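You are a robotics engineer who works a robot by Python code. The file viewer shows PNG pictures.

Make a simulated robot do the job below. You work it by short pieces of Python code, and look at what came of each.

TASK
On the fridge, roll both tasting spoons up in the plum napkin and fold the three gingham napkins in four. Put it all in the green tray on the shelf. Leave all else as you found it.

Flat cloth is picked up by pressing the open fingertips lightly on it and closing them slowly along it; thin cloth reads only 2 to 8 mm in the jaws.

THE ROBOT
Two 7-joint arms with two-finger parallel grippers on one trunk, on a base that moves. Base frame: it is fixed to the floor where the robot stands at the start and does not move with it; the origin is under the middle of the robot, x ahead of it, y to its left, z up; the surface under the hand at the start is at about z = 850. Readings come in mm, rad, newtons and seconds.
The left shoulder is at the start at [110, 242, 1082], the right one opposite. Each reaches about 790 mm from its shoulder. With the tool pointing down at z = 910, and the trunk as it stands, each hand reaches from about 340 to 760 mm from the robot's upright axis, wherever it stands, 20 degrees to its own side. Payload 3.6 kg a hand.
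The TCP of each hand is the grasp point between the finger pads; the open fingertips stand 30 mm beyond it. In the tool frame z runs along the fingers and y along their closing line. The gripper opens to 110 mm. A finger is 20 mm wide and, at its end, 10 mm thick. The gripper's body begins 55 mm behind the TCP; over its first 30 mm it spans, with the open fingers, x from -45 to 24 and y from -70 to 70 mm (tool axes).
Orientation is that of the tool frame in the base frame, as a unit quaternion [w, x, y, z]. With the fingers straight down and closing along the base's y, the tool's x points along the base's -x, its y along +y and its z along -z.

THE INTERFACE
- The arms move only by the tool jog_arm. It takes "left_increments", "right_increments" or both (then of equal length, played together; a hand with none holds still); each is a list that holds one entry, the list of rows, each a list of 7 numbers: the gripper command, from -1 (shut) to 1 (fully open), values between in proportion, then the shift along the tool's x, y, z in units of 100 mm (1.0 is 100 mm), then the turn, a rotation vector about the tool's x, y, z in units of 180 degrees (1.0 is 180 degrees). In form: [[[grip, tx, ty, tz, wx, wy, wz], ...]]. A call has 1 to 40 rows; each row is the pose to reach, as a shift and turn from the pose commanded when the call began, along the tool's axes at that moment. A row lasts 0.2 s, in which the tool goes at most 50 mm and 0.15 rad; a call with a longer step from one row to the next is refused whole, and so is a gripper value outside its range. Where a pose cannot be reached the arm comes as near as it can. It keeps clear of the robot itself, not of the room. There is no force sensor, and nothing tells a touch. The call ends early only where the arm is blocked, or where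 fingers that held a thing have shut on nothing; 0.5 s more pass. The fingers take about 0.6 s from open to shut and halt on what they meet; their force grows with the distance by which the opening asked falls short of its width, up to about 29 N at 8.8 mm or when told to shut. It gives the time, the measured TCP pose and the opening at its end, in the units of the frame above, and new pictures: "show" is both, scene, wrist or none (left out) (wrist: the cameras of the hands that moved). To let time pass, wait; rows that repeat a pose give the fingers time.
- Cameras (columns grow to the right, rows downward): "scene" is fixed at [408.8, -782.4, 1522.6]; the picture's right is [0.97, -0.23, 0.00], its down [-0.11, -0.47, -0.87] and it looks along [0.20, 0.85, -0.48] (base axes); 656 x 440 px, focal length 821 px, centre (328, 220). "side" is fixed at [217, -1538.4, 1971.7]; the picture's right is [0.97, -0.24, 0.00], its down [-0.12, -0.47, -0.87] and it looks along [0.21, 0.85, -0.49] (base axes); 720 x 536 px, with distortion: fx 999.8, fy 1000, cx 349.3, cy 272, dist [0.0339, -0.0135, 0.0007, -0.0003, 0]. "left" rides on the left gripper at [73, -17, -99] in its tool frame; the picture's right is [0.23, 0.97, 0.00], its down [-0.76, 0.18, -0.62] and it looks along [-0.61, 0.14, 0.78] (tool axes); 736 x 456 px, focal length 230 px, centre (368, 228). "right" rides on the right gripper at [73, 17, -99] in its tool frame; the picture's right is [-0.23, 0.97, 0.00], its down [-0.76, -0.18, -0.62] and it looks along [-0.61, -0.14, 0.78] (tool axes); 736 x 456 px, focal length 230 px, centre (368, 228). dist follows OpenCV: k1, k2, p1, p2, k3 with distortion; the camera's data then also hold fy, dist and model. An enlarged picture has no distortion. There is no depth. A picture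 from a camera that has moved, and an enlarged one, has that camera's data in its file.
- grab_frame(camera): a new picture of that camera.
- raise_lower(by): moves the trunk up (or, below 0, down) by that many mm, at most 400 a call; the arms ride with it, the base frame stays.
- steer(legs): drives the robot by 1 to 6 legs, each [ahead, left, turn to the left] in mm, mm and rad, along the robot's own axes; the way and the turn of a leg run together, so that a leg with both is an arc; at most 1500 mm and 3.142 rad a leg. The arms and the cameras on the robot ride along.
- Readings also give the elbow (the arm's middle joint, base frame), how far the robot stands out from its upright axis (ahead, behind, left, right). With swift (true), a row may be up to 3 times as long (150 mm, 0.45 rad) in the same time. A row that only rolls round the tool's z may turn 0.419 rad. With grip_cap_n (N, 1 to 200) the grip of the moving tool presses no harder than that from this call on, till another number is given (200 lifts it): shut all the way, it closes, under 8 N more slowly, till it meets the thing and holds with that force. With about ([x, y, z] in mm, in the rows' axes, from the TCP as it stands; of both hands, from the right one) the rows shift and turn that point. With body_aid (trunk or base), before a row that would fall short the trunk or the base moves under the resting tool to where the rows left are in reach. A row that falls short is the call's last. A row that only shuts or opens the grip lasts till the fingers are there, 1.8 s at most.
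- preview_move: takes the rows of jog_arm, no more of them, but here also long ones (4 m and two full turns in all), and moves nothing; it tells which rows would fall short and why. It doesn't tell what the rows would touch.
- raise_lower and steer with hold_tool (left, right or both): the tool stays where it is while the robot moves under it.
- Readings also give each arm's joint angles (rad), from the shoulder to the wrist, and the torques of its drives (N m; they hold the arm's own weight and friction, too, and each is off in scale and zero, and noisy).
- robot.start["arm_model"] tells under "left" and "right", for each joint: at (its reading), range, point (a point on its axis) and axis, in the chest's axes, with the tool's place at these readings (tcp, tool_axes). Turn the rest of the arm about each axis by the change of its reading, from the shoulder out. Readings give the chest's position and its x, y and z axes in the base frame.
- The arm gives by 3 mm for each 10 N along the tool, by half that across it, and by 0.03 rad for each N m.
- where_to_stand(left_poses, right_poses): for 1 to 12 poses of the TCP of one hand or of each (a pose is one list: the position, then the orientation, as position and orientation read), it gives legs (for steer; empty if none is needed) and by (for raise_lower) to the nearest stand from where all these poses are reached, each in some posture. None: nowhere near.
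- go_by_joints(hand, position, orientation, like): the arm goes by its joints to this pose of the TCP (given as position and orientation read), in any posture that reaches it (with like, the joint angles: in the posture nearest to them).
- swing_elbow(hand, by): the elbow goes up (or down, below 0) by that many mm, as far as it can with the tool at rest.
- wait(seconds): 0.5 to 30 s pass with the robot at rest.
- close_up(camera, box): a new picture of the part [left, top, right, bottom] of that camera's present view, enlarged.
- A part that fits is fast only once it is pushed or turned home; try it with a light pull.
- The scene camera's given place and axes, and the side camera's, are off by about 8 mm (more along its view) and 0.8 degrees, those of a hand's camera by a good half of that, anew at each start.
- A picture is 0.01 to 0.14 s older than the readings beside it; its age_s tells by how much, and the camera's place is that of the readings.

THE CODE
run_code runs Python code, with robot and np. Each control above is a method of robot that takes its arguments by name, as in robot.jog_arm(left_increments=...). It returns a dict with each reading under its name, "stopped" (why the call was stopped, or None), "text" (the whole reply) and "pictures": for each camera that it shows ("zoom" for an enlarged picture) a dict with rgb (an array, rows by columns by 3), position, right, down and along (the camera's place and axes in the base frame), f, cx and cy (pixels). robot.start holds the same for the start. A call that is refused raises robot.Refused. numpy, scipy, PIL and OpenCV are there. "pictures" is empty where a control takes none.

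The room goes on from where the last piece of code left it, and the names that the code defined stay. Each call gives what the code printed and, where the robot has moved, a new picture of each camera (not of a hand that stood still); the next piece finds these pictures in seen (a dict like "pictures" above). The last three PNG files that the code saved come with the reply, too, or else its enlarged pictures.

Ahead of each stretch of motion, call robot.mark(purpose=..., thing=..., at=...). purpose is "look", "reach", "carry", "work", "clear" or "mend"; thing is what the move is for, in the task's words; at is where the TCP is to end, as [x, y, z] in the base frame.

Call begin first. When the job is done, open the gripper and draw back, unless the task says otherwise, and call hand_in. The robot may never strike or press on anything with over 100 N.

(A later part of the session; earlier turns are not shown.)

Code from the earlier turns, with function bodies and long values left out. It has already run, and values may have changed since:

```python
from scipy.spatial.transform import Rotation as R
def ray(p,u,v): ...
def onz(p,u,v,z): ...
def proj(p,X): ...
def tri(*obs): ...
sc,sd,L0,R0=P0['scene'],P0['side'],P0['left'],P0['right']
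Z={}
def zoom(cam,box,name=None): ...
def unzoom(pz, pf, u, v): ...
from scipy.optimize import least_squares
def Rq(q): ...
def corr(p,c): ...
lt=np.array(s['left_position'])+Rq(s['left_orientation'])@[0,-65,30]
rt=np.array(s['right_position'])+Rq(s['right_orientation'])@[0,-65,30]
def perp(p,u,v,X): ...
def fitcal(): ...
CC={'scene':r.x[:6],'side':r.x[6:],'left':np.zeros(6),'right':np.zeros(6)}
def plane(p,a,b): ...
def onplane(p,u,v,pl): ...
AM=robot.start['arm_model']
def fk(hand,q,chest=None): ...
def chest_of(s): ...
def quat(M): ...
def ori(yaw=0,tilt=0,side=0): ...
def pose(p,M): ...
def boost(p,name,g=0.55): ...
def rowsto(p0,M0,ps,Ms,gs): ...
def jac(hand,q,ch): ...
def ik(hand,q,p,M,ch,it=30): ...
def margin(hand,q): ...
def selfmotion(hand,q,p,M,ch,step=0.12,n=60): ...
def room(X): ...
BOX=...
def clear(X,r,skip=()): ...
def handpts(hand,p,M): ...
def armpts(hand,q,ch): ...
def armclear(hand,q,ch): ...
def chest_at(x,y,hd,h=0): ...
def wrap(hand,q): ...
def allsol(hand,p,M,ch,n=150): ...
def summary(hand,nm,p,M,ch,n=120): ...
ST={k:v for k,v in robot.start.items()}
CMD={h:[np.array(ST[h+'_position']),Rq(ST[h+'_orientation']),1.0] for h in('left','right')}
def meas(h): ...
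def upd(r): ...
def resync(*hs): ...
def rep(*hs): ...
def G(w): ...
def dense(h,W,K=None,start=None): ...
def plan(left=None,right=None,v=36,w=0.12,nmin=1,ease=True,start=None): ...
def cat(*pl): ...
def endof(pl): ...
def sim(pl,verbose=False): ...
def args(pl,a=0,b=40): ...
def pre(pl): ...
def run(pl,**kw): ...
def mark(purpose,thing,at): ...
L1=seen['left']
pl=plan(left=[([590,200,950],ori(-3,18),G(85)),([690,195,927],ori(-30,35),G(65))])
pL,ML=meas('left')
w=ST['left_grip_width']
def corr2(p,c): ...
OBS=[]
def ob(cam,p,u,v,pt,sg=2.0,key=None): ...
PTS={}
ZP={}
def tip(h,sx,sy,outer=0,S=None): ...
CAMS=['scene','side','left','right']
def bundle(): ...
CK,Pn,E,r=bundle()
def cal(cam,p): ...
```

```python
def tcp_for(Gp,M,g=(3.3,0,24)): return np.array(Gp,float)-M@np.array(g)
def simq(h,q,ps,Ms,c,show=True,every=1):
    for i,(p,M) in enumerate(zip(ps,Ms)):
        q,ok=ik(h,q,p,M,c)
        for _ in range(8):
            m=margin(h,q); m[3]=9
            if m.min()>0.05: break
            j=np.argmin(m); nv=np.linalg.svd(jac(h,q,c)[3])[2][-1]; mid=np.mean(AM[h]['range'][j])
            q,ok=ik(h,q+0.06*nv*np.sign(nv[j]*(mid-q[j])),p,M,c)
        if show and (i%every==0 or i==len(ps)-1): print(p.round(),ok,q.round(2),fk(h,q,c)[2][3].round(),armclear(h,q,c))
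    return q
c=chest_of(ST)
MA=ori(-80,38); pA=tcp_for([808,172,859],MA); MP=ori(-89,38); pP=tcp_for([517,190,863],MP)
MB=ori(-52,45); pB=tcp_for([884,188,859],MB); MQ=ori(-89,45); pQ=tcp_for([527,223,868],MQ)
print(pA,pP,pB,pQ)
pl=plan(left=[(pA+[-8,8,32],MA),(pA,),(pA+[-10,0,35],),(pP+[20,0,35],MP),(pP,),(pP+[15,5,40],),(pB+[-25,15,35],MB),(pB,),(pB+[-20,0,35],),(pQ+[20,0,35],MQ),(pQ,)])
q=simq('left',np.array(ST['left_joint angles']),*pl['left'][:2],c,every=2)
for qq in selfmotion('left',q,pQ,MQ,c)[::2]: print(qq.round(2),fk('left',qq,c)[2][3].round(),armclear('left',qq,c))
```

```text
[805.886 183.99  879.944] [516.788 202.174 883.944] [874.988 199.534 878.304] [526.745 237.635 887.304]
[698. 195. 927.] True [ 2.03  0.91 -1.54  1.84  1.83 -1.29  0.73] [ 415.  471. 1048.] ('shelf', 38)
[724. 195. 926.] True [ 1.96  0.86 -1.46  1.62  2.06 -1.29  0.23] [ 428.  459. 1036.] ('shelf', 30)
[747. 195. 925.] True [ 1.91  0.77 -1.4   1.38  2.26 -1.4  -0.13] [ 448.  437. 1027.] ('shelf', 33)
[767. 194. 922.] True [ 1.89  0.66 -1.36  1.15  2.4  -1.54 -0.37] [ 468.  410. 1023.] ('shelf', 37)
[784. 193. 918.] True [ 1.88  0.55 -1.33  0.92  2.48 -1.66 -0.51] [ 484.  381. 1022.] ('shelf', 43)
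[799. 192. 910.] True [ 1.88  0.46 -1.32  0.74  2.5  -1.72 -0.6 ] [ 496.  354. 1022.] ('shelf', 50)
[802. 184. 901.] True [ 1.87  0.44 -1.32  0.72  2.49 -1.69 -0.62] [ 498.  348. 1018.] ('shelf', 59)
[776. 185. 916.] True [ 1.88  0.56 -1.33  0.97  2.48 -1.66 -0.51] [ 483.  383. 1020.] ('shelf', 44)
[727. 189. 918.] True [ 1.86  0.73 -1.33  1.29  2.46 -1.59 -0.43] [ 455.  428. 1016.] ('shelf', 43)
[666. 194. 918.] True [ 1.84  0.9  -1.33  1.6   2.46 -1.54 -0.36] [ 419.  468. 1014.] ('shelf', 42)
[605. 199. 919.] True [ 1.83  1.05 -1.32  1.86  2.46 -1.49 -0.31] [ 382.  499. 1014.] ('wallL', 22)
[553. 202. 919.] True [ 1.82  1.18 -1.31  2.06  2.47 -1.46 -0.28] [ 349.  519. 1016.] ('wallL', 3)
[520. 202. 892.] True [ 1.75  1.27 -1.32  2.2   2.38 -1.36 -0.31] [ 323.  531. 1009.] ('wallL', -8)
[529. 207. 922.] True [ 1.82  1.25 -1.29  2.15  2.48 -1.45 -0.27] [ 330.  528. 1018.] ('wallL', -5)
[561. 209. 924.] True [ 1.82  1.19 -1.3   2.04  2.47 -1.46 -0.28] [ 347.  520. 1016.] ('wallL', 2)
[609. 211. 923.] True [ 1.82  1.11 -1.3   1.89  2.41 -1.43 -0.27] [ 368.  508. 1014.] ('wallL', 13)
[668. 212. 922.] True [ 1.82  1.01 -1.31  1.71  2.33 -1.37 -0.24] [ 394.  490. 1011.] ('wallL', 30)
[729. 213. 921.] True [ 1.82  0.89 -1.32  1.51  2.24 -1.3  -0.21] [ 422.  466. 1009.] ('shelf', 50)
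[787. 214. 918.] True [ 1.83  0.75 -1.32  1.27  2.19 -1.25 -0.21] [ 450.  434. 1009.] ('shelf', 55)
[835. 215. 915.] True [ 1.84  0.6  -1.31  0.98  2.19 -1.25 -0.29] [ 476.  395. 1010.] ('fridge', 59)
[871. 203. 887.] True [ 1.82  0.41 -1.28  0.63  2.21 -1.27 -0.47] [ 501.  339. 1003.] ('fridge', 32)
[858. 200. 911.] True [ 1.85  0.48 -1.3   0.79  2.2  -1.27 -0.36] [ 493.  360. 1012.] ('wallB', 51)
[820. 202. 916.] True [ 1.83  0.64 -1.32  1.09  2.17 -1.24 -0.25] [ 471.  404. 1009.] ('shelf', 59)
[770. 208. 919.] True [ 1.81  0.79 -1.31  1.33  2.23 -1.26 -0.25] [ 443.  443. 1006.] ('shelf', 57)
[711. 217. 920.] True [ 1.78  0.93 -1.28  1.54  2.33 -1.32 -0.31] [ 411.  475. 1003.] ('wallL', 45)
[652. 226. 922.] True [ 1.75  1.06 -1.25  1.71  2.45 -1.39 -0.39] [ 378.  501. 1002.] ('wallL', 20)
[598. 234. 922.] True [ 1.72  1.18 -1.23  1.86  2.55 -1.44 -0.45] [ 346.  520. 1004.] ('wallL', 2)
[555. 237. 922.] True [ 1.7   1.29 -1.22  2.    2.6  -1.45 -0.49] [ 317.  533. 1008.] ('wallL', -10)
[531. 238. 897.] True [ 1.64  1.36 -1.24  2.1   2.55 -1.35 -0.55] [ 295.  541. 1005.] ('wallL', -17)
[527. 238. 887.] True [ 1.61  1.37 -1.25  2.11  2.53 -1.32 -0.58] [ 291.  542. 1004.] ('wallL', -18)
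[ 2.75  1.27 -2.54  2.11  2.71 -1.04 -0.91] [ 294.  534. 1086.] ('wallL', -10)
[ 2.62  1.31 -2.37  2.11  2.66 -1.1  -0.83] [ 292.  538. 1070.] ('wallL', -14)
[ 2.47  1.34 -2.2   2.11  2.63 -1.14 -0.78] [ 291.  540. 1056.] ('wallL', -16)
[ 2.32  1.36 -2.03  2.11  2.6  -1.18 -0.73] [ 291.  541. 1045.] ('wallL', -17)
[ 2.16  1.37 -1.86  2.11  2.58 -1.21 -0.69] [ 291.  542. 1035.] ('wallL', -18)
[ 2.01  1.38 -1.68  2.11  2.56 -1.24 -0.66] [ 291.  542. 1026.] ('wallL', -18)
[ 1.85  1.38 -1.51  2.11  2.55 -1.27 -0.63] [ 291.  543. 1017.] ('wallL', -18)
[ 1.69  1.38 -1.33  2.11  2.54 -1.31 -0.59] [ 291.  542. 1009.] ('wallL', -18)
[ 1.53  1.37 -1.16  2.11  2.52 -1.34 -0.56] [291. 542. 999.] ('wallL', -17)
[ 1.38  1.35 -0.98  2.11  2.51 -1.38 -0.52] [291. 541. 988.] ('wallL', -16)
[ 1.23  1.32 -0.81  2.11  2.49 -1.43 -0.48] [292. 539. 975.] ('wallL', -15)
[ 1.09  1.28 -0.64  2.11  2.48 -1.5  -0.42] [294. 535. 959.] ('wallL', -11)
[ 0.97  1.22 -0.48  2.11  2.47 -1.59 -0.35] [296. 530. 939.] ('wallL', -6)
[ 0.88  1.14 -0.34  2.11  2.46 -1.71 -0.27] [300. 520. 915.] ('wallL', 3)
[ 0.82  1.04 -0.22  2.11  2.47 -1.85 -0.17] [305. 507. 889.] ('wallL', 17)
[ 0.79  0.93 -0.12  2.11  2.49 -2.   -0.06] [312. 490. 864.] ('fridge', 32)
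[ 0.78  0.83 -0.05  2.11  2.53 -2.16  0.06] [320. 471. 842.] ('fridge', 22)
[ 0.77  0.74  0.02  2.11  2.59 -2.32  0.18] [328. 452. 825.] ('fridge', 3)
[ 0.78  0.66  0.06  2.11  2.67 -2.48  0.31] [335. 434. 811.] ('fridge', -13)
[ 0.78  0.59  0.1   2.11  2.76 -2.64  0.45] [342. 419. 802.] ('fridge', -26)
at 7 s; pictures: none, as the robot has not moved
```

```python
BOX['fridge']=([352,-148,0],[945,400,848])
MA=ori(-81,36); pA=tcp_for([808,172,859.5],MA); print(pA,(pA+MA@[10,0,30]))
pl=plan(left=[(pA+[-14,8,28],MA,G(42)),(pA,MA,G(42))],v=32)
mark('reach','tasting spoon',pA)
if pre(pl):
    r=run(pl)
    boost(zoom('left',[260,110,480,250],'g'),'a.png',0.6)
    boost(zoom('scene',[380,210,560,330],'g2'),'b.png',0.6)
```

```text
[806.211 183.296 880.856] [807.704 173.87  850.708]
sim left 14 rows ok True q [ 1.86  0.39 -1.34  0.64  2.47 -1.71 -0.67] elb [ 503.  333. 1013.] margin 0.37 {'shelf': 29, 'fridge': 47, 'wallL': 48, 'tray': 56}
preview: every row is in reach
left p [805.8 182.4 881.5] err [-0.4 -0.9  0.6] rot 0.003 w 42.9 q [ 1.84  0.39 -1.31  0.65  2.45 -1.71 -0.66] elb [ 502.  334. 1012.] ('fridge', 48)
t 10.3 chest [184.4, 0.3, 1027.7] base [70.3, -1.0, 0.0]
at 10 s; pictures: scene, left, side, a.png, b.png
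```

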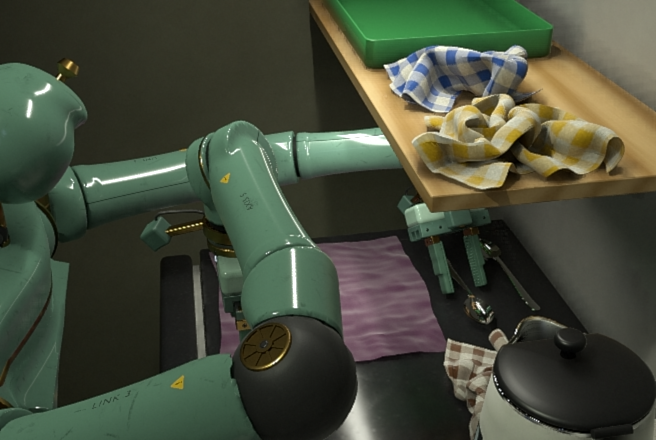

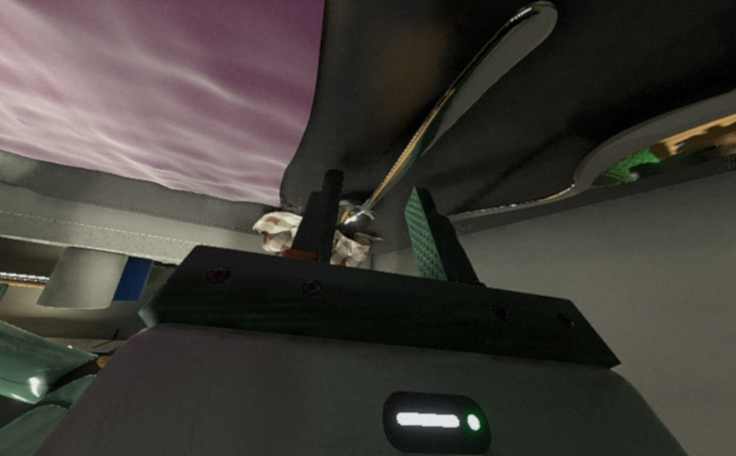

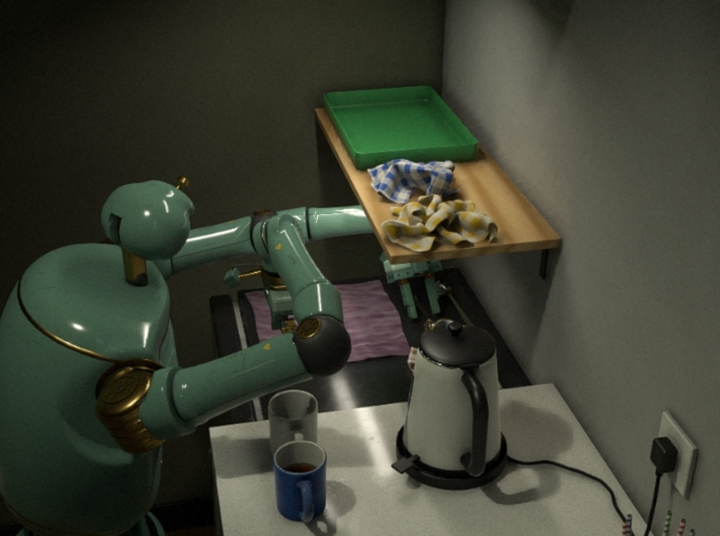

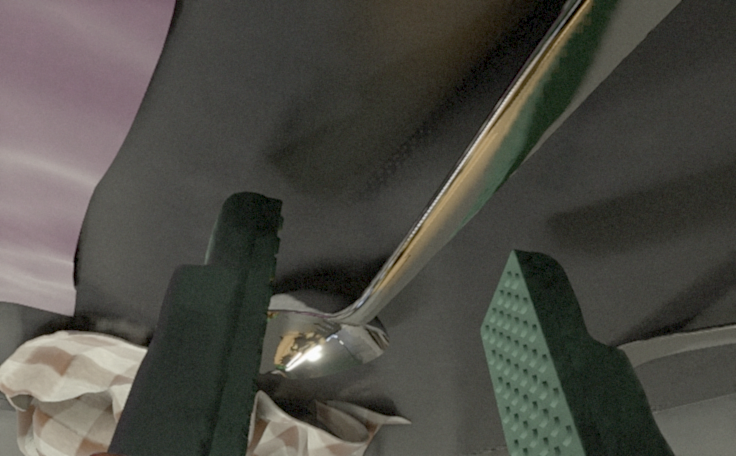

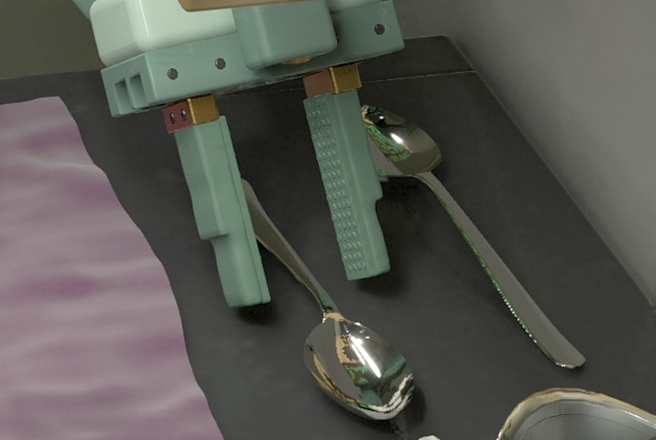

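```python
def grip(nrows=3,**gs):
    out={}
    for h,g in gs.items():
        p,M,g0=CMD[h]; out[h]=(np.array([p]*nrows),np.array([M]*nrows),np.linspace(g0,g,nrows+1)[1:])
    return out
pl=plan(left=[(pA+[0,0,-1.5],MA,-1)],nmin=3)
r=run(pl)
if ST['left_grip_width']>2:
    MP=ori(-89,36); pP=tcp_for([664,179,863.5],MP)
    pl=plan(left=[(pA+[-12,0,28],),(pP+[22,0,26],MP),(pP,)],v=32)
    mark('carry','tasting spoon',pP)
    if pre(pl): r=run(pl)
    boost(zoom('scene',[280,200,560,388],'g2'),'b.png',0.7)
```

```text
left p [805.5 181.9 880.1] err [-0.7 -1.4  0.7] rot 0.005 w 5.9 q [ 1.84  0.39 -1.31  0.65  2.45 -1.71 -0.66] elb [ 502.  334. 1012.] ('fridge', 47)
t 11.7 chest [184.4, 0.2, 1027.7] base [70.3, -1.0, 0.0]
sim left 7 rows ok True q [ 1.76  0.87 -1.31  1.58  2.42 -1.56 -0.43] elb [424. 462. 997.] margin 0.38 {'shelf': 45, 'fridge': 51, 'wallL': 57}
preview: every row is in reach
left p [663.  189.7 884.4] err [-0.8 -0.7 -0.5] rot 0.005 w 5.6 q [ 1.78  0.88 -1.34  1.59  2.43 -1.54 -0.44] elb [ 423.  464. 1000.] ('fridge', 51)
t 13.5 chest [185.0, 0.2, 1026.4] base [70.3, -1.0, 0.0]
at 14 s; pictures: scene, left, side, b.png
```

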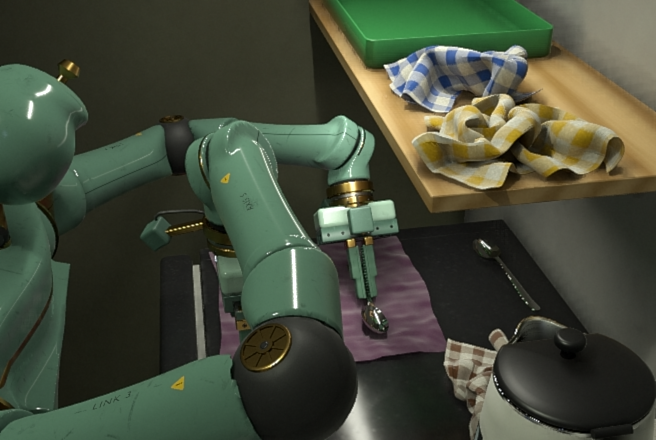

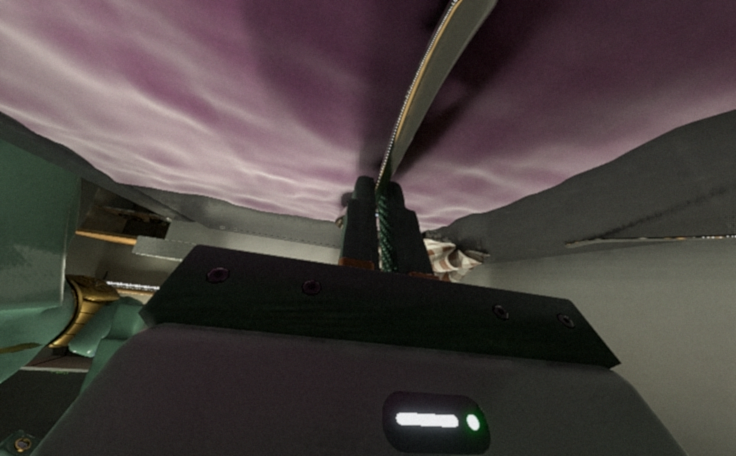

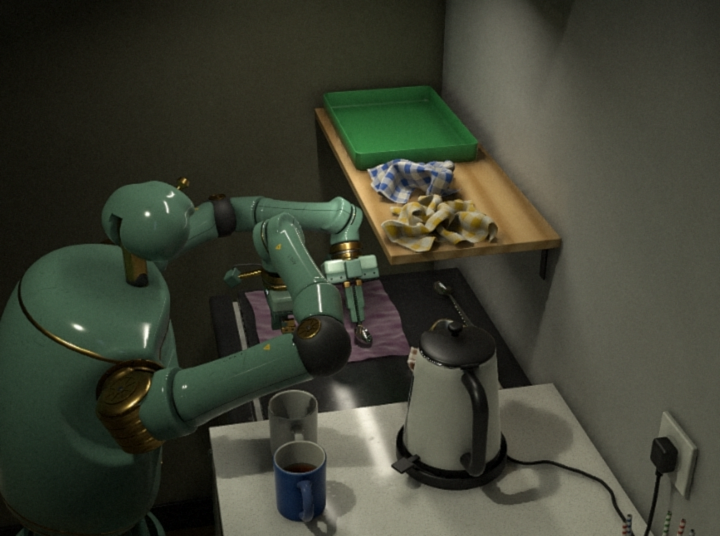

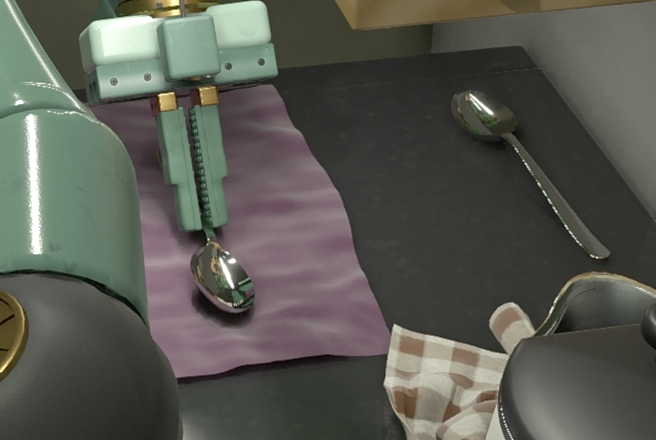

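```python
mark('clear','tasting spoon',pP+[6,4,28])
pl=cat(plan(left=[(pP+[0,0,-1.5],None,G(26))],nmin=3))
r=run(pl)
MB=ori(-54,44); pB=tcp_for([884,190,859],MB); print(pB,pB+MB@[10,0,30])
pl=plan(left=[(pP+[6,4,28],None,G(32)),(pB+[-28,12,30],MB,G(46)),(pB,MB,G(46))],v=34)
mark('reach','tasting spoon',pB)
if pre(pl):
    r=run(pl)
    boost(zoom('left',[260,110,480,250],'g'),'a.png',0.6)
    boost(zoom('scene',[300,200,560,374],'g2'),'b.png',0.6)
```

```text
left p [663.3 189.8 883.4] err [-0.5 -0.6  0. ] rot 0.006 w 26.1 q [ 1.78  0.88 -1.34  1.59  2.43 -1.54 -0.44] elb [ 424.  463. 1000.] ('fridge', 50)
t 14.7 chest [185.1, 0.2, 1026.4] base [70.3, -1.0, 0.0]
[875.596 201.567 878.557] [883.617 190.527 850.03 ]
sim left 11 rows ok True q [ 1.83  0.31 -1.27  0.44  2.27 -1.34 -0.58] elb [ 509.  311. 1007.] margin 0.37 {'shelf': 44, 'fridge': 27, 'wallL': 57, 'wallB': 31}
preview: every row is in reach
left p [875.1 199.8 879.7] err [-0.5 -1.8  1.1] rot 0.007 w 44.9 q [ 1.82  0.32 -1.24  0.45  2.25 -1.34 -0.58] elb [ 508.  312. 1007.] ('fridge', 28)
t 17.3 chest [184.4, 0.0, 1027.1] base [70.2, -1.0, 0.0]
at 17 s; pictures: scene, left, side, a.png, b.png
```

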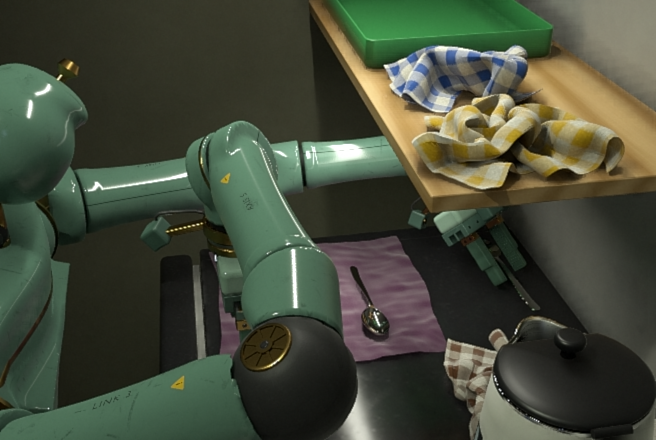

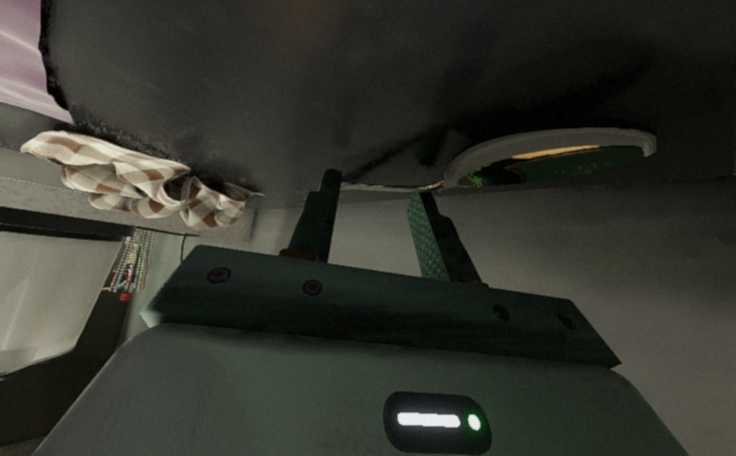

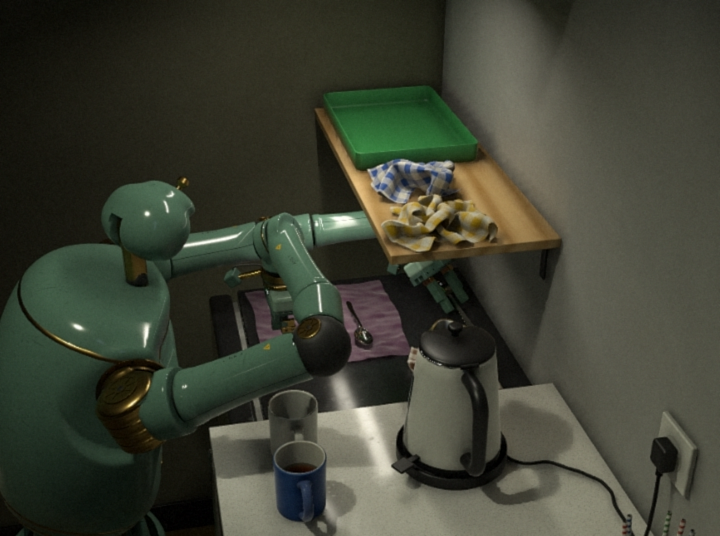

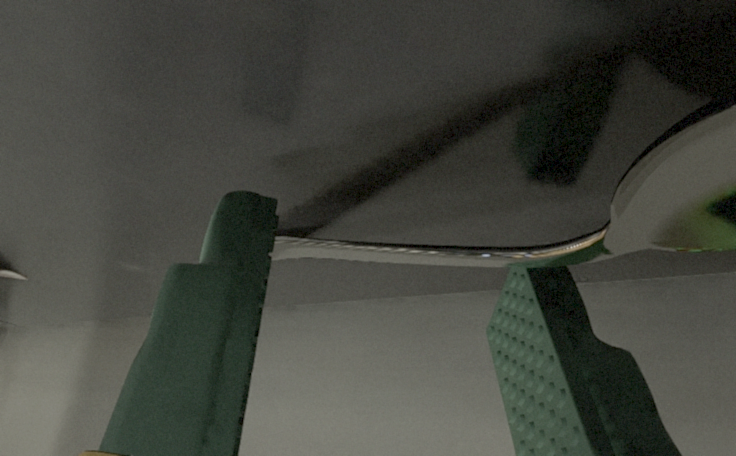

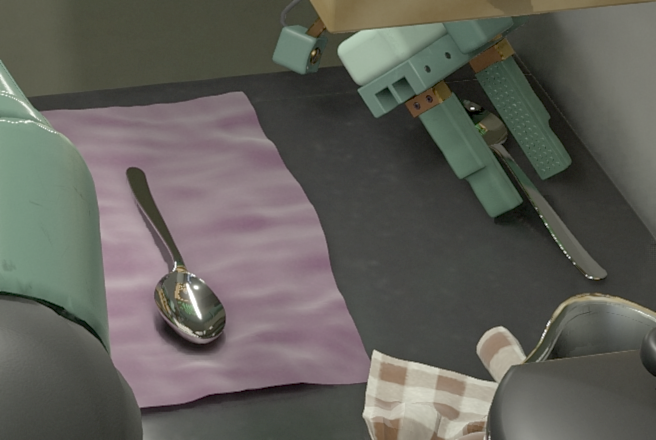

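```python
z=cal('scene',Z['g2'])
print('A end',onz(z,133,167,853),'neck',onz(z,180,267,866),'tip',onz(z,203,340,861),'FL',onz(z,242,91,851),'FR',onz(z,369,381,851))
mark('reach','tasting spoon',pB)
pl=plan(left=[(pB+[-3,0,-1.5],MB,-1)],nmin=5,ease=False)
r=run(pl)
if ST['left_grip_width']>2:
    MQ=ori(-88,44); pQ=tcp_for([675,217,869],MQ)
    pl=plan(left=[(pB+[-20,0,28],),(pQ+[30,0,22],MQ)],v=32)
    mark('carry','tasting spoon',pQ)
    if pre(pl): r=run(pl)
    boost(zoom('scene',[300,200,560,374],'g2'),'b.png',0.7)
```

```text
A end [666.696 271.348 853.   ] neck [661.898 143.989 866.   ] tip [658.152  83.174 861.   ] FL [758.249 347.679 851.   ] FR [736.044  41.845 851.   ]
left p [872.6 200.3 877.7] err [ 0.  -1.3  0.6] rot 0.007 w 1.7 q [ 1.82  0.34 -1.25  0.5   2.24 -1.33 -0.56] elb [ 506.  319. 1004.] ('fridge', 26)
t 19.4 chest [184.4, 0.3, 1027.1] base [70.3, -1.0, 0.0]
at 19 s; pictures: scene, left, side
```

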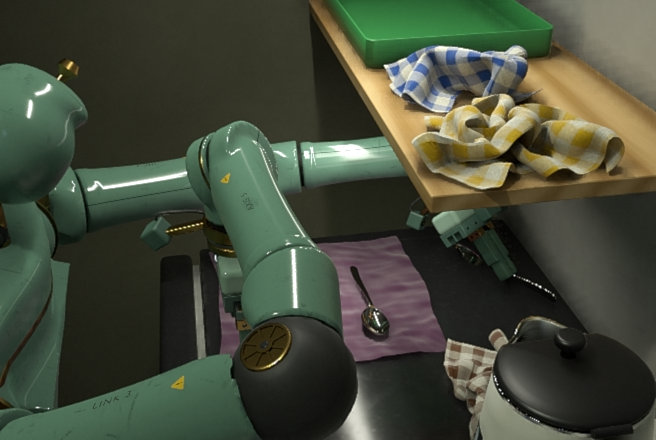

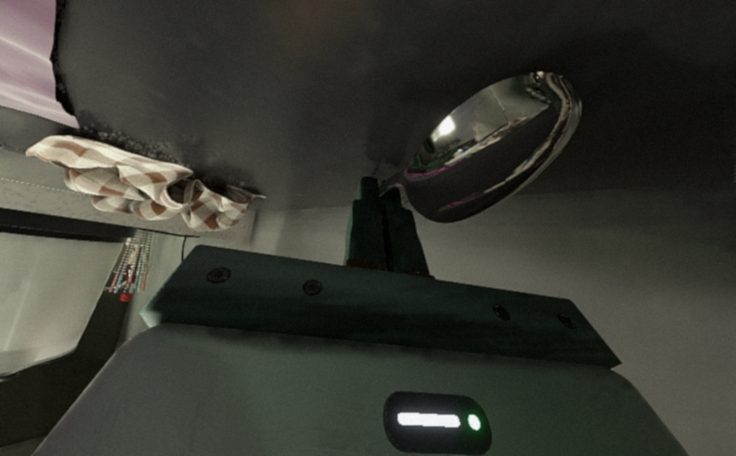

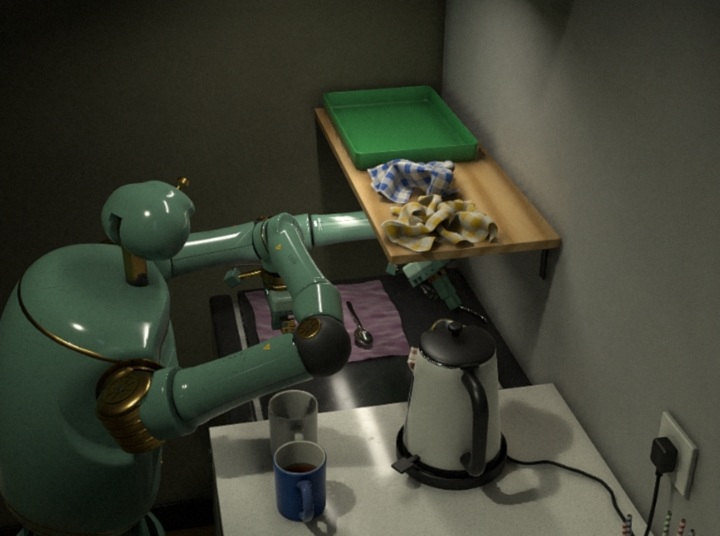

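```python
MQ=ori(-88,44); pQ=tcp_for([675,217,869],MQ)
pl=plan(left=[(pB+[-20,0,26],),(pQ+[18,0,26],MQ)],v=32)
mark('carry','tasting spoon',pQ)
if pre(pl): r=run(pl)
boost(zoom('scene',[300,200,500,334],'g2'),'b.png',0.7)
boost(zoom('left',[300,0,736,270],'g'),'a.png',0.6)
```

```text
sim left 9 rows ok True q [ 1.75  0.88 -1.22  1.37  2.6  -1.67 -0.56] elb [422. 464. 997.] margin 0.27 {'shelf': 59, 'fridge': 41, 'wallL': 55, 'wallB': 40}
preview: every row is in reach
left p [692.3 230.4 915.1] err [-0.2 -0.9  0.5] rot 0.005 w 1.7 q [ 1.76  0.88 -1.25  1.38  2.61 -1.66 -0.56] elb [ 422.  465. 1000.] ('wallL', 55)
t 21.7 chest [184.6, 0.2, 1026.8] base [70.3, -1.0, 0.0]
at 22 s; pictures: scene, left, side, b.png, a.png
```

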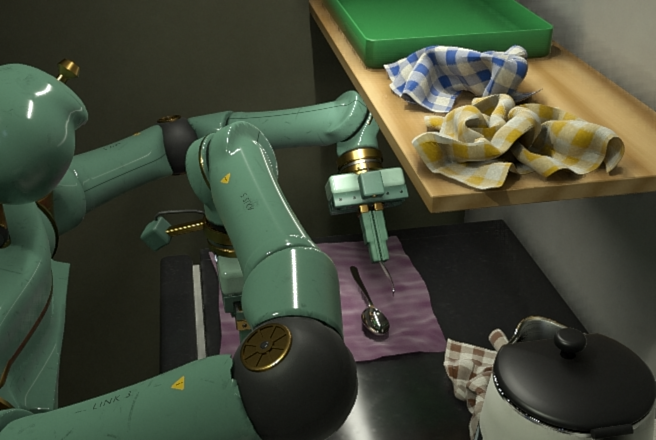

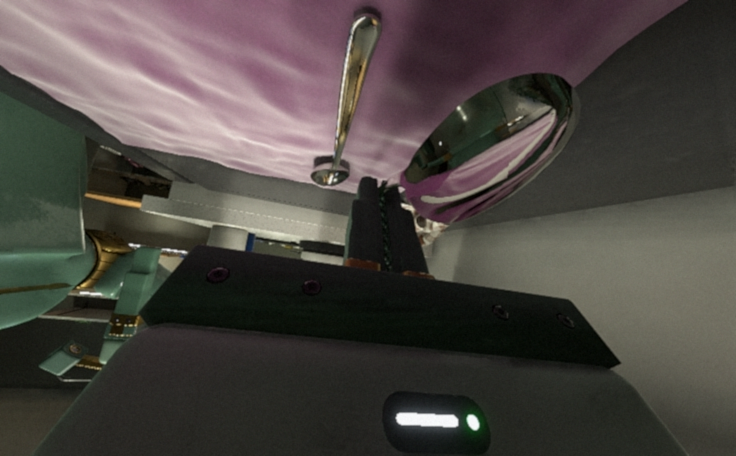

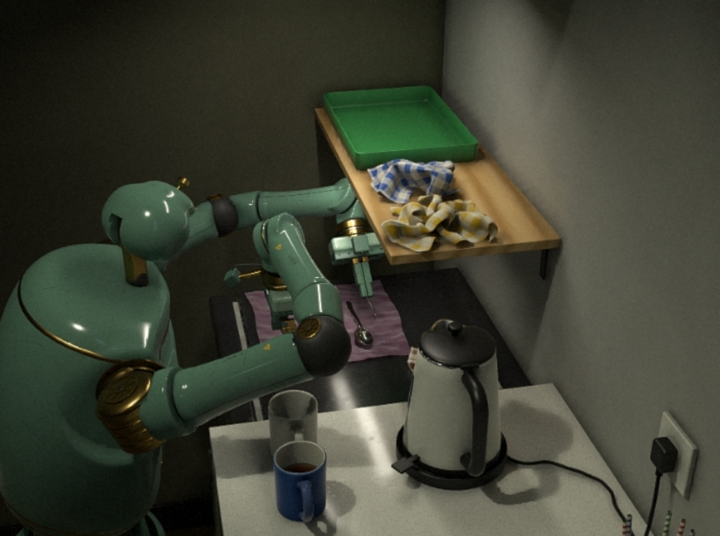

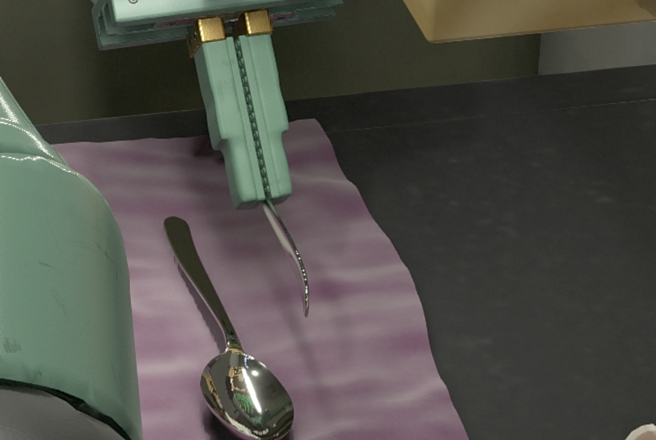

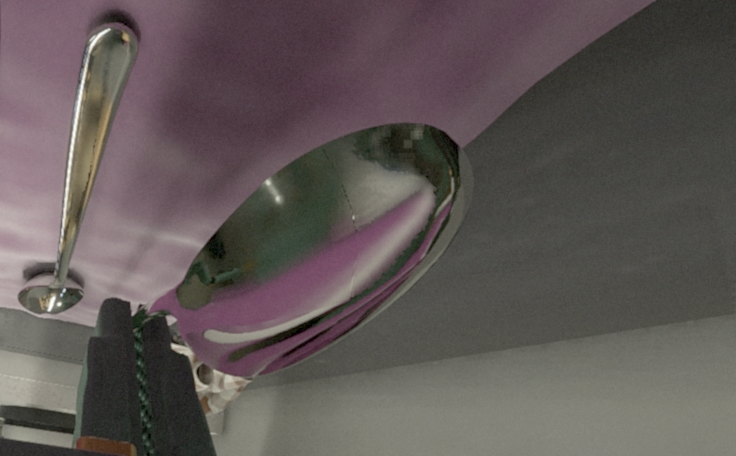

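```python
pL,ML=meas('left'); Gp=pL+ML@[3.3,0,24]; print(Gp)
def atdist(p,u,v,C,d,far=False):
    o,dd=ray(p,u,v); b=(C-o)@dd; h2=d*d-(np.linalg.norm(C-o)**2-b*b); 
    return o+dd*(b+(1 if far else -1)*np.sqrt(max(h2,0)))
zl=cal('left',Z['g']); zc=cal('scene',Z['g2'])
for d in(90,95,100):
    tipB=atdist(zl,462,148,Gp,d); endB=atdist(zc,307,316,Gp,187-d); print(d,(tipB-Gp).round(1),(endB-Gp).round(1))
print('neck',(atdist(zl,165,312,Gp,33)-Gp).round(1))
```

```text
[692.716 216.188 895.485]
90 [ 41.1  78.6 -22.2] [ -6.5 -96.8  -1.7]
95 [24.8 91.4 -7. ] [ -5.  -91.7  -5.2]
100 [15.4 98.8  1.7] [ -3.3 -86.5  -8.9]
neck [ 2.7 32.7  3.4]
at 22 s; pictures: none, as the robot has not moved
```

```python
MQ=ori(-79,44); pQ=tcp_for([664,217,876],MQ)
pl=plan(left=[(pQ+[8,0,9],MQ),(pQ,MQ)],v=16,w=0.08)
mark('carry','tasting spoon',pQ)
if pre(pl):
    r=run(pl)
    mark('clear','tasting spoon',pQ+[0,4,22])
    pl=plan(left=[(pQ,MQ,G(22))],nmin=3,ease=False)
    pl=cat(pl,plan(left=[(pQ+[0,4,22],MQ,G(34))],start=endof(pl),nmin=2))
    r=run(pl)
boost(zoom('scene',[290,200,500,374],'g2'),'b.png',0.7)
```

```text
sim left 5 rows ok True q [ 1.69  1.04 -1.25  1.65  2.43 -1.4  -0.46] elb [384. 496. 992.] margin 0.3 {'shelf': 59, 'fridge': 44, 'wallL': 25}
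preview: every row is in reach
left p [660.8 230.  895.4] err [-0.5 -1.  -0.2] rot 0.007 w 1.7 q [ 1.68  1.04 -1.23  1.66  2.43 -1.4  -0.46] elb [383. 496. 991.] ('wallL', 24)
t 22.9 chest [184.4, 0.4, 1026.8] base [70.3, -1.0, 0.0]
left p [661.1 234.  918.1] err [-0.2 -1.   0.5] rot 0.005 w 34.0 q [ 1.73  1.04 -1.22  1.64  2.48 -1.46 -0.42] elb [384. 496. 999.] ('wallL', 24)
t 24.9 chest [184.4, 0.2, 1026.8] base [70.3, -1.0, 0.0]
at 25 s; pictures: scene, left, side, b.png
```

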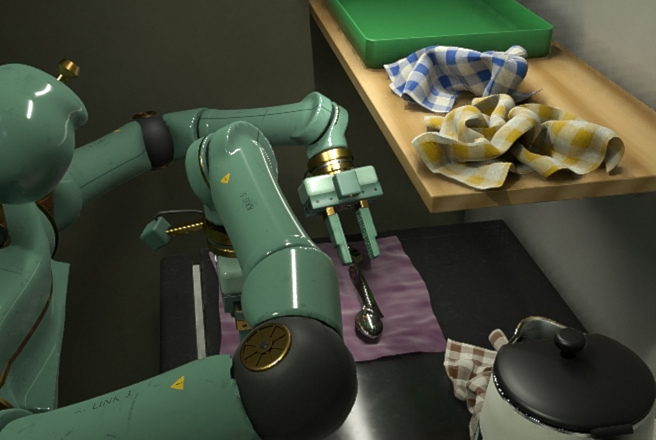

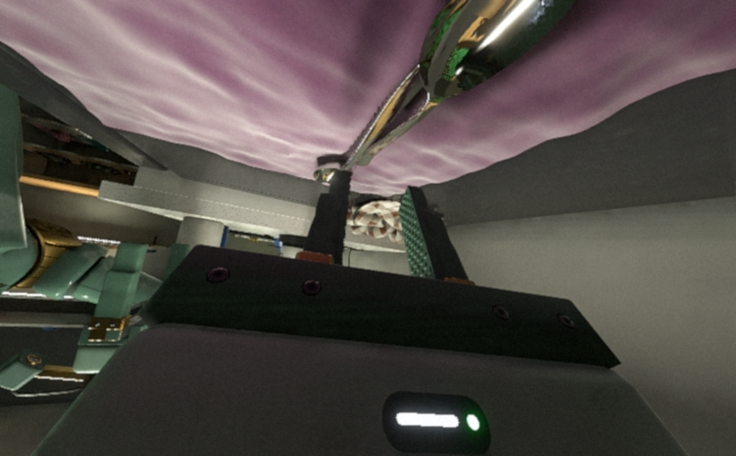

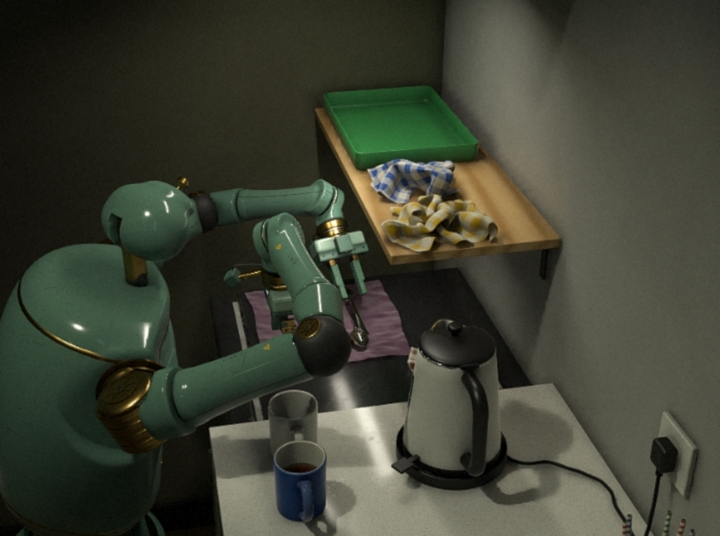

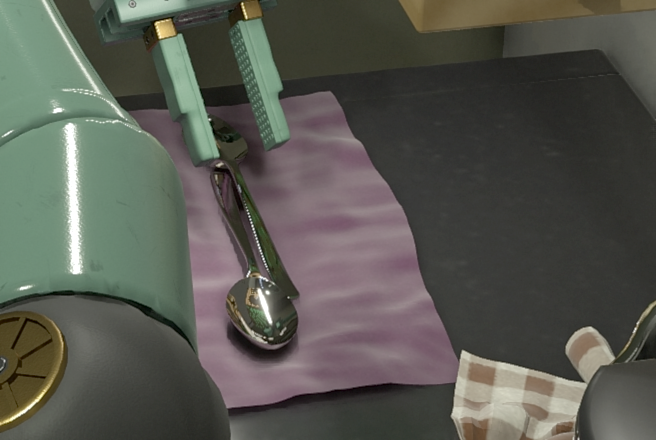

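```python
z=cal('scene',Z['g2'])
for nm,u,v,zz in[('A tip',273,348,862),('A neck',254,272,866),('A end',217,168,853),('B end',293,297,853),('B neck',229,165,866),('B tip',210,116,862),('FL',330,91,851),('FR',457,381,851),('edge',404,205,851),('edge',425,290,851),('edge',362,140,851)]: print(nm,onz(z,u,v,zz).round())
boost(zoom('scene',[320,235,420,345],'g3'),'b.png',0.7)
boost(zoom('left',[280,0,620,210],'g'),'a.png',0.6)
boost(zoom('right',[420,0,736,300],'g4'),'c.png',0.7)
```

```text
A tip [647.  78. 862.]
A neck [653. 141. 866.]
A end [664. 271. 853.]
B end [673. 131. 853.]
B neck [667. 252. 866.]
B tip [671. 317. 862.]
FL [758. 347. 851.]
FR [736.  42. 851.]
edge [762. 208. 851.]
edge [746. 123. 851.]
edge [760. 284. 851.]
at 25 s; pictures: b.png, a.png, c.png
```

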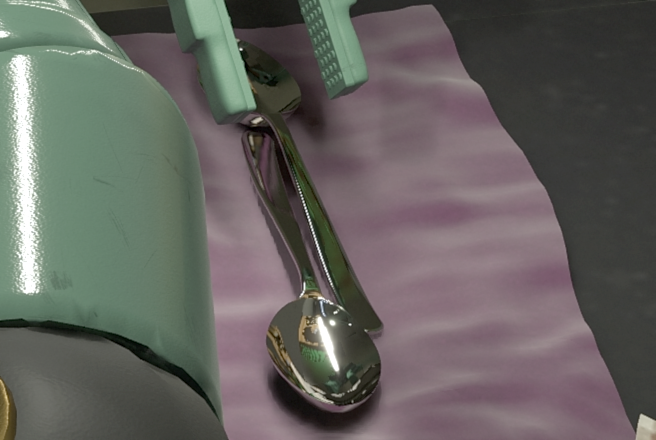

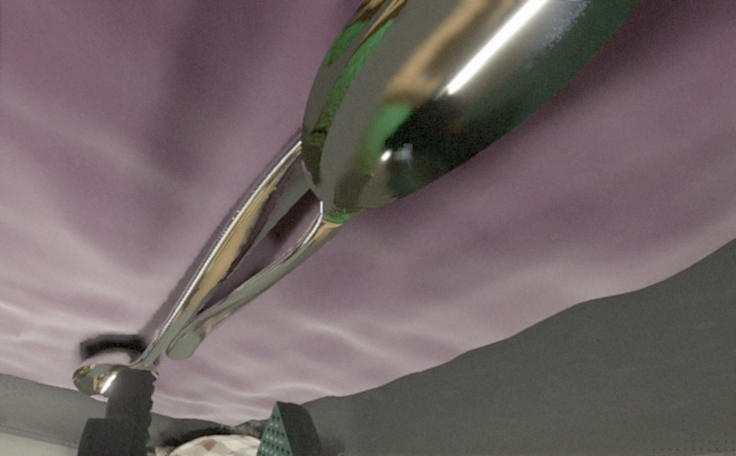

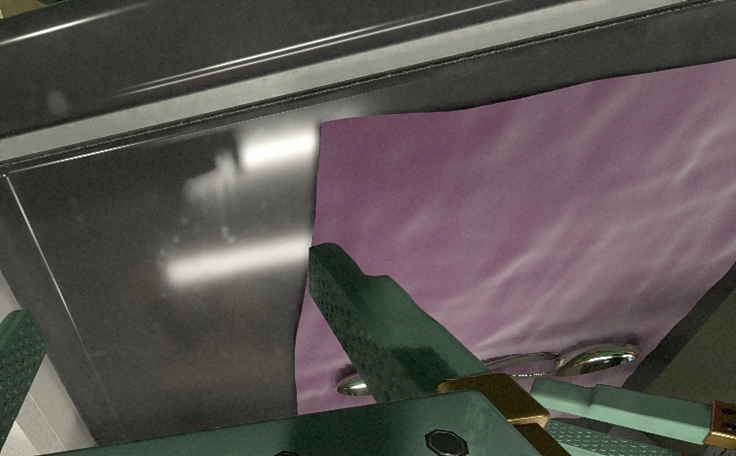

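```python
def chest_at(h,x=70.,y=0.,hd=0.):
    tl=np.radians(np.interp(h,[-200,-60,0,194,563],[29.5,19,14.55,0,0])); cx=352*np.sin(tl)
    Rz=R.from_euler('z',hd).as_matrix()
    return np.array([x,y,0])+Rz@[cx,0,1087+h],Rz@R.from_euler('y',tl).as_matrix()
def trunkq(h,q,h0,h1):
    p,M=CMD[h][:2]
    for hh in np.linspace(h0,h1,6)[1:]: q=simq(h,q,[p],[M],chest_at(hh),False)
    return q
def low(M,w=0):
    return min((M@[sx,sy*(w/2+o),30])[2] for sx in(-10,10) for sy in(-1,1) for o in(0,10))
def tippose(x,y,z,M,w=0):
    """TCP that puts the middle of the fingertips' end over x,y with their lowest corner at z"""
    p=np.array([x,y,0.])-M@[0,0,30]; p[2]=z-low(M,w); return p
c0=chest_at(0)
QL=trunkq('left',np.array(ST['left_joint angles']),-60,0); QR=trunkq('right',np.array(ST['right_joint angles']),-60,0)
for h,q in(('left',QL),('right',QR)): print(q.round(2),fk(h,q,c0)[2][3].round(),armclear(h,q,c0))
MLf=ori(-58,24); MRf=ori(52,26)
pl=plan(left=[(tippose(690,255,885,ori(-70,36)),ori(-70,36)),(tippose(725,290,870,MLf),MLf),(tippose(728,292,851,MLf),),(tippose(700,292,885,MLf),),(tippose(600,292,875,MLf),)],
        right=[(tippose(600,50,900,ori(28,18)),ori(28,18)),(tippose(705,92,870,MRf),MRf),(tippose(714,96,851,MRf),),(tippose(686,96,885,MRf),),(tippose(586,96,875,MRf),)])
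qL=simq('left',QL,*pl['left'][:2],c0,every=2); qR=simq('right',QR,*pl['right'][:2],c0,every=2)
```

```text
[ 1.55  0.97 -1.26  1.52  2.41 -1.37 -0.58] [ 372.  483. 1038.] ('wallL', 39)
[ 2.13  0.33 -1.55  1.99 -1.87  1.91 -2.1 ] [ 468. -315. 1174.] ('kettle', 71)
[662. 239. 918.] True [ 1.56  0.97 -1.27  1.51  2.41 -1.37 -0.57] [ 371.  483. 1039.] ('wallL', 38)
[669. 252. 917.] True [ 1.58  0.98 -1.28  1.5   2.37 -1.38 -0.53] [ 371.  484. 1043.] ('wallL', 37)
[679. 266. 916.] True [ 1.62  0.97 -1.31  1.47  2.32 -1.4  -0.45] [ 374.  483. 1049.] ('wallL', 39)
[693. 280. 914.] True [ 1.67  0.94 -1.36  1.42  2.26 -1.44 -0.34] [ 382.  477. 1056.] ('shelf', 36)
[712. 296. 907.] True [ 1.73  0.88 -1.42  1.33  2.18 -1.5  -0.19] [ 398.  463. 1065.] ('shelf', 31)
[718. 302. 889.] True [ 1.7   0.86 -1.44  1.28  2.15 -1.48 -0.2 ] [ 402.  459. 1059.] ('shelf', 47)
[666. 302. 916.] True [ 1.75  1.02 -1.45  1.57  2.16 -1.5  -0.05] [ 365.  493. 1072.] ('shelf', 26)
[607. 302. 909.] True [ 1.73  1.19 -1.46  1.85  2.11 -1.44  0.03] [ 320.  520. 1073.] ('wallL', 3)
[594. 302. 906.] True [ 1.72  1.23 -1.46  1.9   2.1  -1.43  0.05] [ 310.  525. 1072.] ('wallL', -2)
[481. -19. 984.] True [ 2.12  0.3  -1.57  1.96 -1.91  1.88 -2.14] [ 470. -308. 1173.] ('kettle', 69)
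[525.  11. 960.] True [ 2.09  0.23 -1.64  1.86 -2.03  1.75 -2.29] [ 477. -285. 1163.] ('kettle', 64)
[572.  37. 939.] True [ 2.04  0.18 -1.68  1.73 -2.11  1.61 -2.46] [ 483. -270. 1146.] ('kettle', 62)
[623.  57. 924.] True [ 1.97  0.15 -1.69  1.55 -2.1   1.44 -2.74] [ 487. -259. 1124.] ('shelf', 43)
[678.  75. 912.] True [ 2.05  0.06 -1.91  1.29 -1.7   1.07 -3.08] [ 485. -233. 1142.] ('shelf', 28)
[702.  86. 889.] True [ 2.   -0.02 -1.96  1.1  -1.58  1.01 -3.24] [ 486. -209. 1125.] ('shelf', 42)
[651.  86. 916.] True [ 2.16  0.04 -2.03  1.4  -1.56  0.92 -2.99] [ 476. -227. 1174.] ('shelf', 34)
[592.  86. 909.] True [ 2.24  0.06 -2.06  1.66 -1.69  0.85 -2.68] [ 469. -235. 1197.] ('shelf', 79)
[578.  86. 906.] True [ 2.26  0.06 -2.07  1.72 -1.72  0.84 -2.6 ] [ 467. -235. 1201.] ('shelf', 90)
at 25 s; pictures: none, as the robot has not moved
```

```python
def swung(h,q,dz,c,p=None,M=None):
    if p is None: p,M=CMD[h][:2]
    S=selfmotion(h,q,p,M,c,step=0.06); z0=fk(h,q,c)[2][3][2]
    i0=min(range(len(S)),key=lambda i:np.abs(S[i]-q).max()); zs=np.array([fk(h,a,c)[2][3][2] for a in S])
    d=1 if (zs[min(i0+1,len(S)-1)]-zs[max(i0-1,0)])*dz>0 else -1; i=i0
    while 0<=i+d<len(S) and abs(zs[i]-z0)<abs(dz) and (zs[i+d]-zs[i])*dz>0: i+=d
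    return S[i]
H=30
c0=chest_at(H)
QL=trunkq('left',np.array(ST['left_joint angles']),-60,H); QR=trunkq('right',np.array(ST['right_joint angles']),-60,H)
QL=swung('left',QL,150,c0)
for h,q in(('left',QL),('right',QR)): print(q.round(2),fk(h,q,c0)[2][3].round(),armclear(h,q,c0))
MLf=ori(-60,22); MRf=ori(-128,-27)
MLn=ori(-90,0); MRn=ori(-90,0)
pl=plan(left=[(tippose(690,255,885,ori(-70,34)),ori(-70,34)),(tippose(725,288,870,MLf),MLf),(tippose(728,290,851,MLf),),(tippose(700,290,883,MLf),),(tippose(600,292,875,MLf),),(tippose(540,290,900,ori(-75,10)),ori(-75,10)),(tippose(482,295,851,MLn),MLn),(tippose(540,295,930,MLn),ori(-90,5,5)),(tippose(700,290,870,MLn),ori(-90,10,25))],
        right=[(tippose(590,40,900,ori(-70,-12)),ori(-70,-12)),(tippose(705,92,870,MRf),MRf),(tippose(714,96,851,MRf),),(tippose(686,96,883,MRf),),(tippose(586,96,875,MRf),),(tippose(530,105,900,ori(-110,-12)),ori(-110,-12)),(tippose(474,115,851,MRn),MRn),(tippose(530,115,930,MRn),ori(-90,-5,5)),(tippose(690,110,870,MRn),ori(-90,-10,25))])
qL=simq('left',QL,*pl['left'][:2],c0,every=3); qR=simq('right',QR,*pl['right'][:2],c0,every=3)
```

```text
[ 2.    0.88 -2.11  1.43  2.84 -1.01 -1.05] [ 381.  465. 1146.] ('wallL', 56)
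[ 2.04  0.33 -1.61  1.97 -1.92  1.85 -2.1 ] [ 459. -315. 1188.] ('kettle', 82)
[662. 237. 918.] True [ 1.99  0.89 -2.08  1.43  2.8  -1.02 -1.02] [ 379.  467. 1142.] ('wallL', 54)
[666. 247. 917.] True [ 2.01  0.88 -2.11  1.42  2.77 -1.01 -0.97] [ 379.  467. 1148.] ('shelf', 51)
[672. 256. 917.] True [ 2.04  0.87 -2.15  1.41  2.74 -1.01 -0.92] [ 381.  464. 1154.] ('shelf', 46)
[680. 265. 916.] True [ 2.07  0.85 -2.18  1.38  2.71 -1.01 -0.86] [ 384.  460. 1160.] ('shelf', 40)
[688. 274. 915.] True [ 2.09  0.82 -2.22  1.35  2.68 -1.01 -0.8 ] [ 389.  453. 1166.] ('shelf', 35)
[698. 283. 913.] True [ 2.12  0.76 -2.28  1.31  2.65 -1.02 -0.69] [ 398.  441. 1176.] ('shelf', 24)
[709. 291. 909.] True [ 2.13  0.7  -2.33  1.24  2.65 -1.05 -0.61] [ 409.  425. 1179.] ('shelf', 18)
[722. 300. 883.] True [ 2.05  0.65 -2.32  1.12  2.66 -1.06 -0.65] [ 421.  414. 1161.] ('shelf', 38)
[638. 301. 910.] True [ 2.33  0.86 -2.48  1.62  2.45 -0.92 -0.46] [ 361.  467. 1206.] ('shelf', 39)
[568. 299. 916.] True [ 2.46  1.02 -2.51  1.91  2.24 -1.02 -0.26] [ 316.  499. 1206.] ('wallL', 24)
[524. 295. 925.] True [ 2.53  0.99 -2.51  2.04  2.23 -1.24 -0.25] [ 315.  493. 1222.] ('wallL', 30)
[482. 295. 881.] True [ 2.43  1.01 -2.5   2.2   2.   -1.29 -0.2 ] [ 322.  497. 1202.] ('wallL', 26)
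[543. 295. 960.] True [ 2.54  1.   -2.39  2.02  2.24 -1.36 -0.37] [ 313.  494. 1224.] ('wallL', 29)
[627. 293. 947.] True [ 2.36  0.92 -2.3   1.79  2.1  -1.13 -0.52] [ 347.  477. 1208.] ('shelf', 30)
[700. 290. 900.] True [ 2.14  0.82 -2.25  1.58  1.87 -0.84 -0.58] [ 386.  453. 1176.] ('shelf', 46)
[475. -24. 988.] True [ 2.02  0.32 -1.61  1.94 -1.92  1.85 -2.06] [ 461. -312. 1184.] ('kettle', 79)
[507.  -8. 970.] True [ 1.95  0.27 -1.61  1.76 -1.93  1.85 -1.83] [ 469. -297. 1161.] ('shelf', 69)
[540.   9. 953.] True [ 1.87  0.23 -1.58  1.6  -1.95  1.83 -1.61] [ 473. -284. 1138.] ('shelf', 34)
[572.  25. 939.] True [ 1.8   0.19 -1.54  1.45 -1.98  1.78 -1.39] [ 476. -271. 1117.] ('shelf', 11)
[604.  40. 928.] True [ 1.74  0.14 -1.5   1.32 -2.03  1.72 -1.15] [ 477. -257. 1100.] ('shelf', 4)
[636.  54. 922.] True [ 1.66  0.13 -1.42  1.29 -2.14  1.6  -0.74] [ 475. -255. 1079.] ('mugW', 11)
[668.  69. 914.] True [ 1.6   0.1  -1.36  1.25 -2.29  1.49 -0.34] [ 473. -244. 1060.] ('mugW', -8)
[705.  85. 883.] True [ 1.54 -0.03 -1.34  0.99 -2.32  1.37 -0.32] [ 468. -205. 1045.] ('mugW', -20)
[621.  85. 910.] True [ 1.56  0.13 -1.39  1.49 -2.44  1.51 -0.01] [ 470. -253. 1048.] ('mugW', -20)
[554.  89. 916.] True [ 1.6   0.14 -1.43  1.69 -2.43  1.63  0.05] [ 472. -256. 1059.] ('mugW', -9)
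[514. 103. 925.] True [ 1.73 -0.   -1.52  1.57 -2.22  1.78 -0.3 ] [ 476. -212. 1098.] ('mugW', 31)
[474. 115. 881.] True [ 1.73 -0.13 -1.65  1.52 -2.19  1.81 -0.48] [ 469. -174. 1094.] ('mugW', 37)
[533. 115. 960.] True [ 1.86 -0.08 -1.55  1.44 -2.15  1.82 -0.62] [ 472. -188. 1138.] ('mugW', 74)
[616. 113. 947.] True [ 1.82 -0.08 -1.57  1.26 -2.25  1.64 -0.69] [ 473. -189. 1125.] ('shelf', 33)
[690. 110. 900.] True [ 1.71 -0.13 -1.61  1.02 -2.38  1.41 -0.69] [ 468. -172. 1089.] ('mugW', 35)
at 25 s; pictures: none, as the robot has not moved
```

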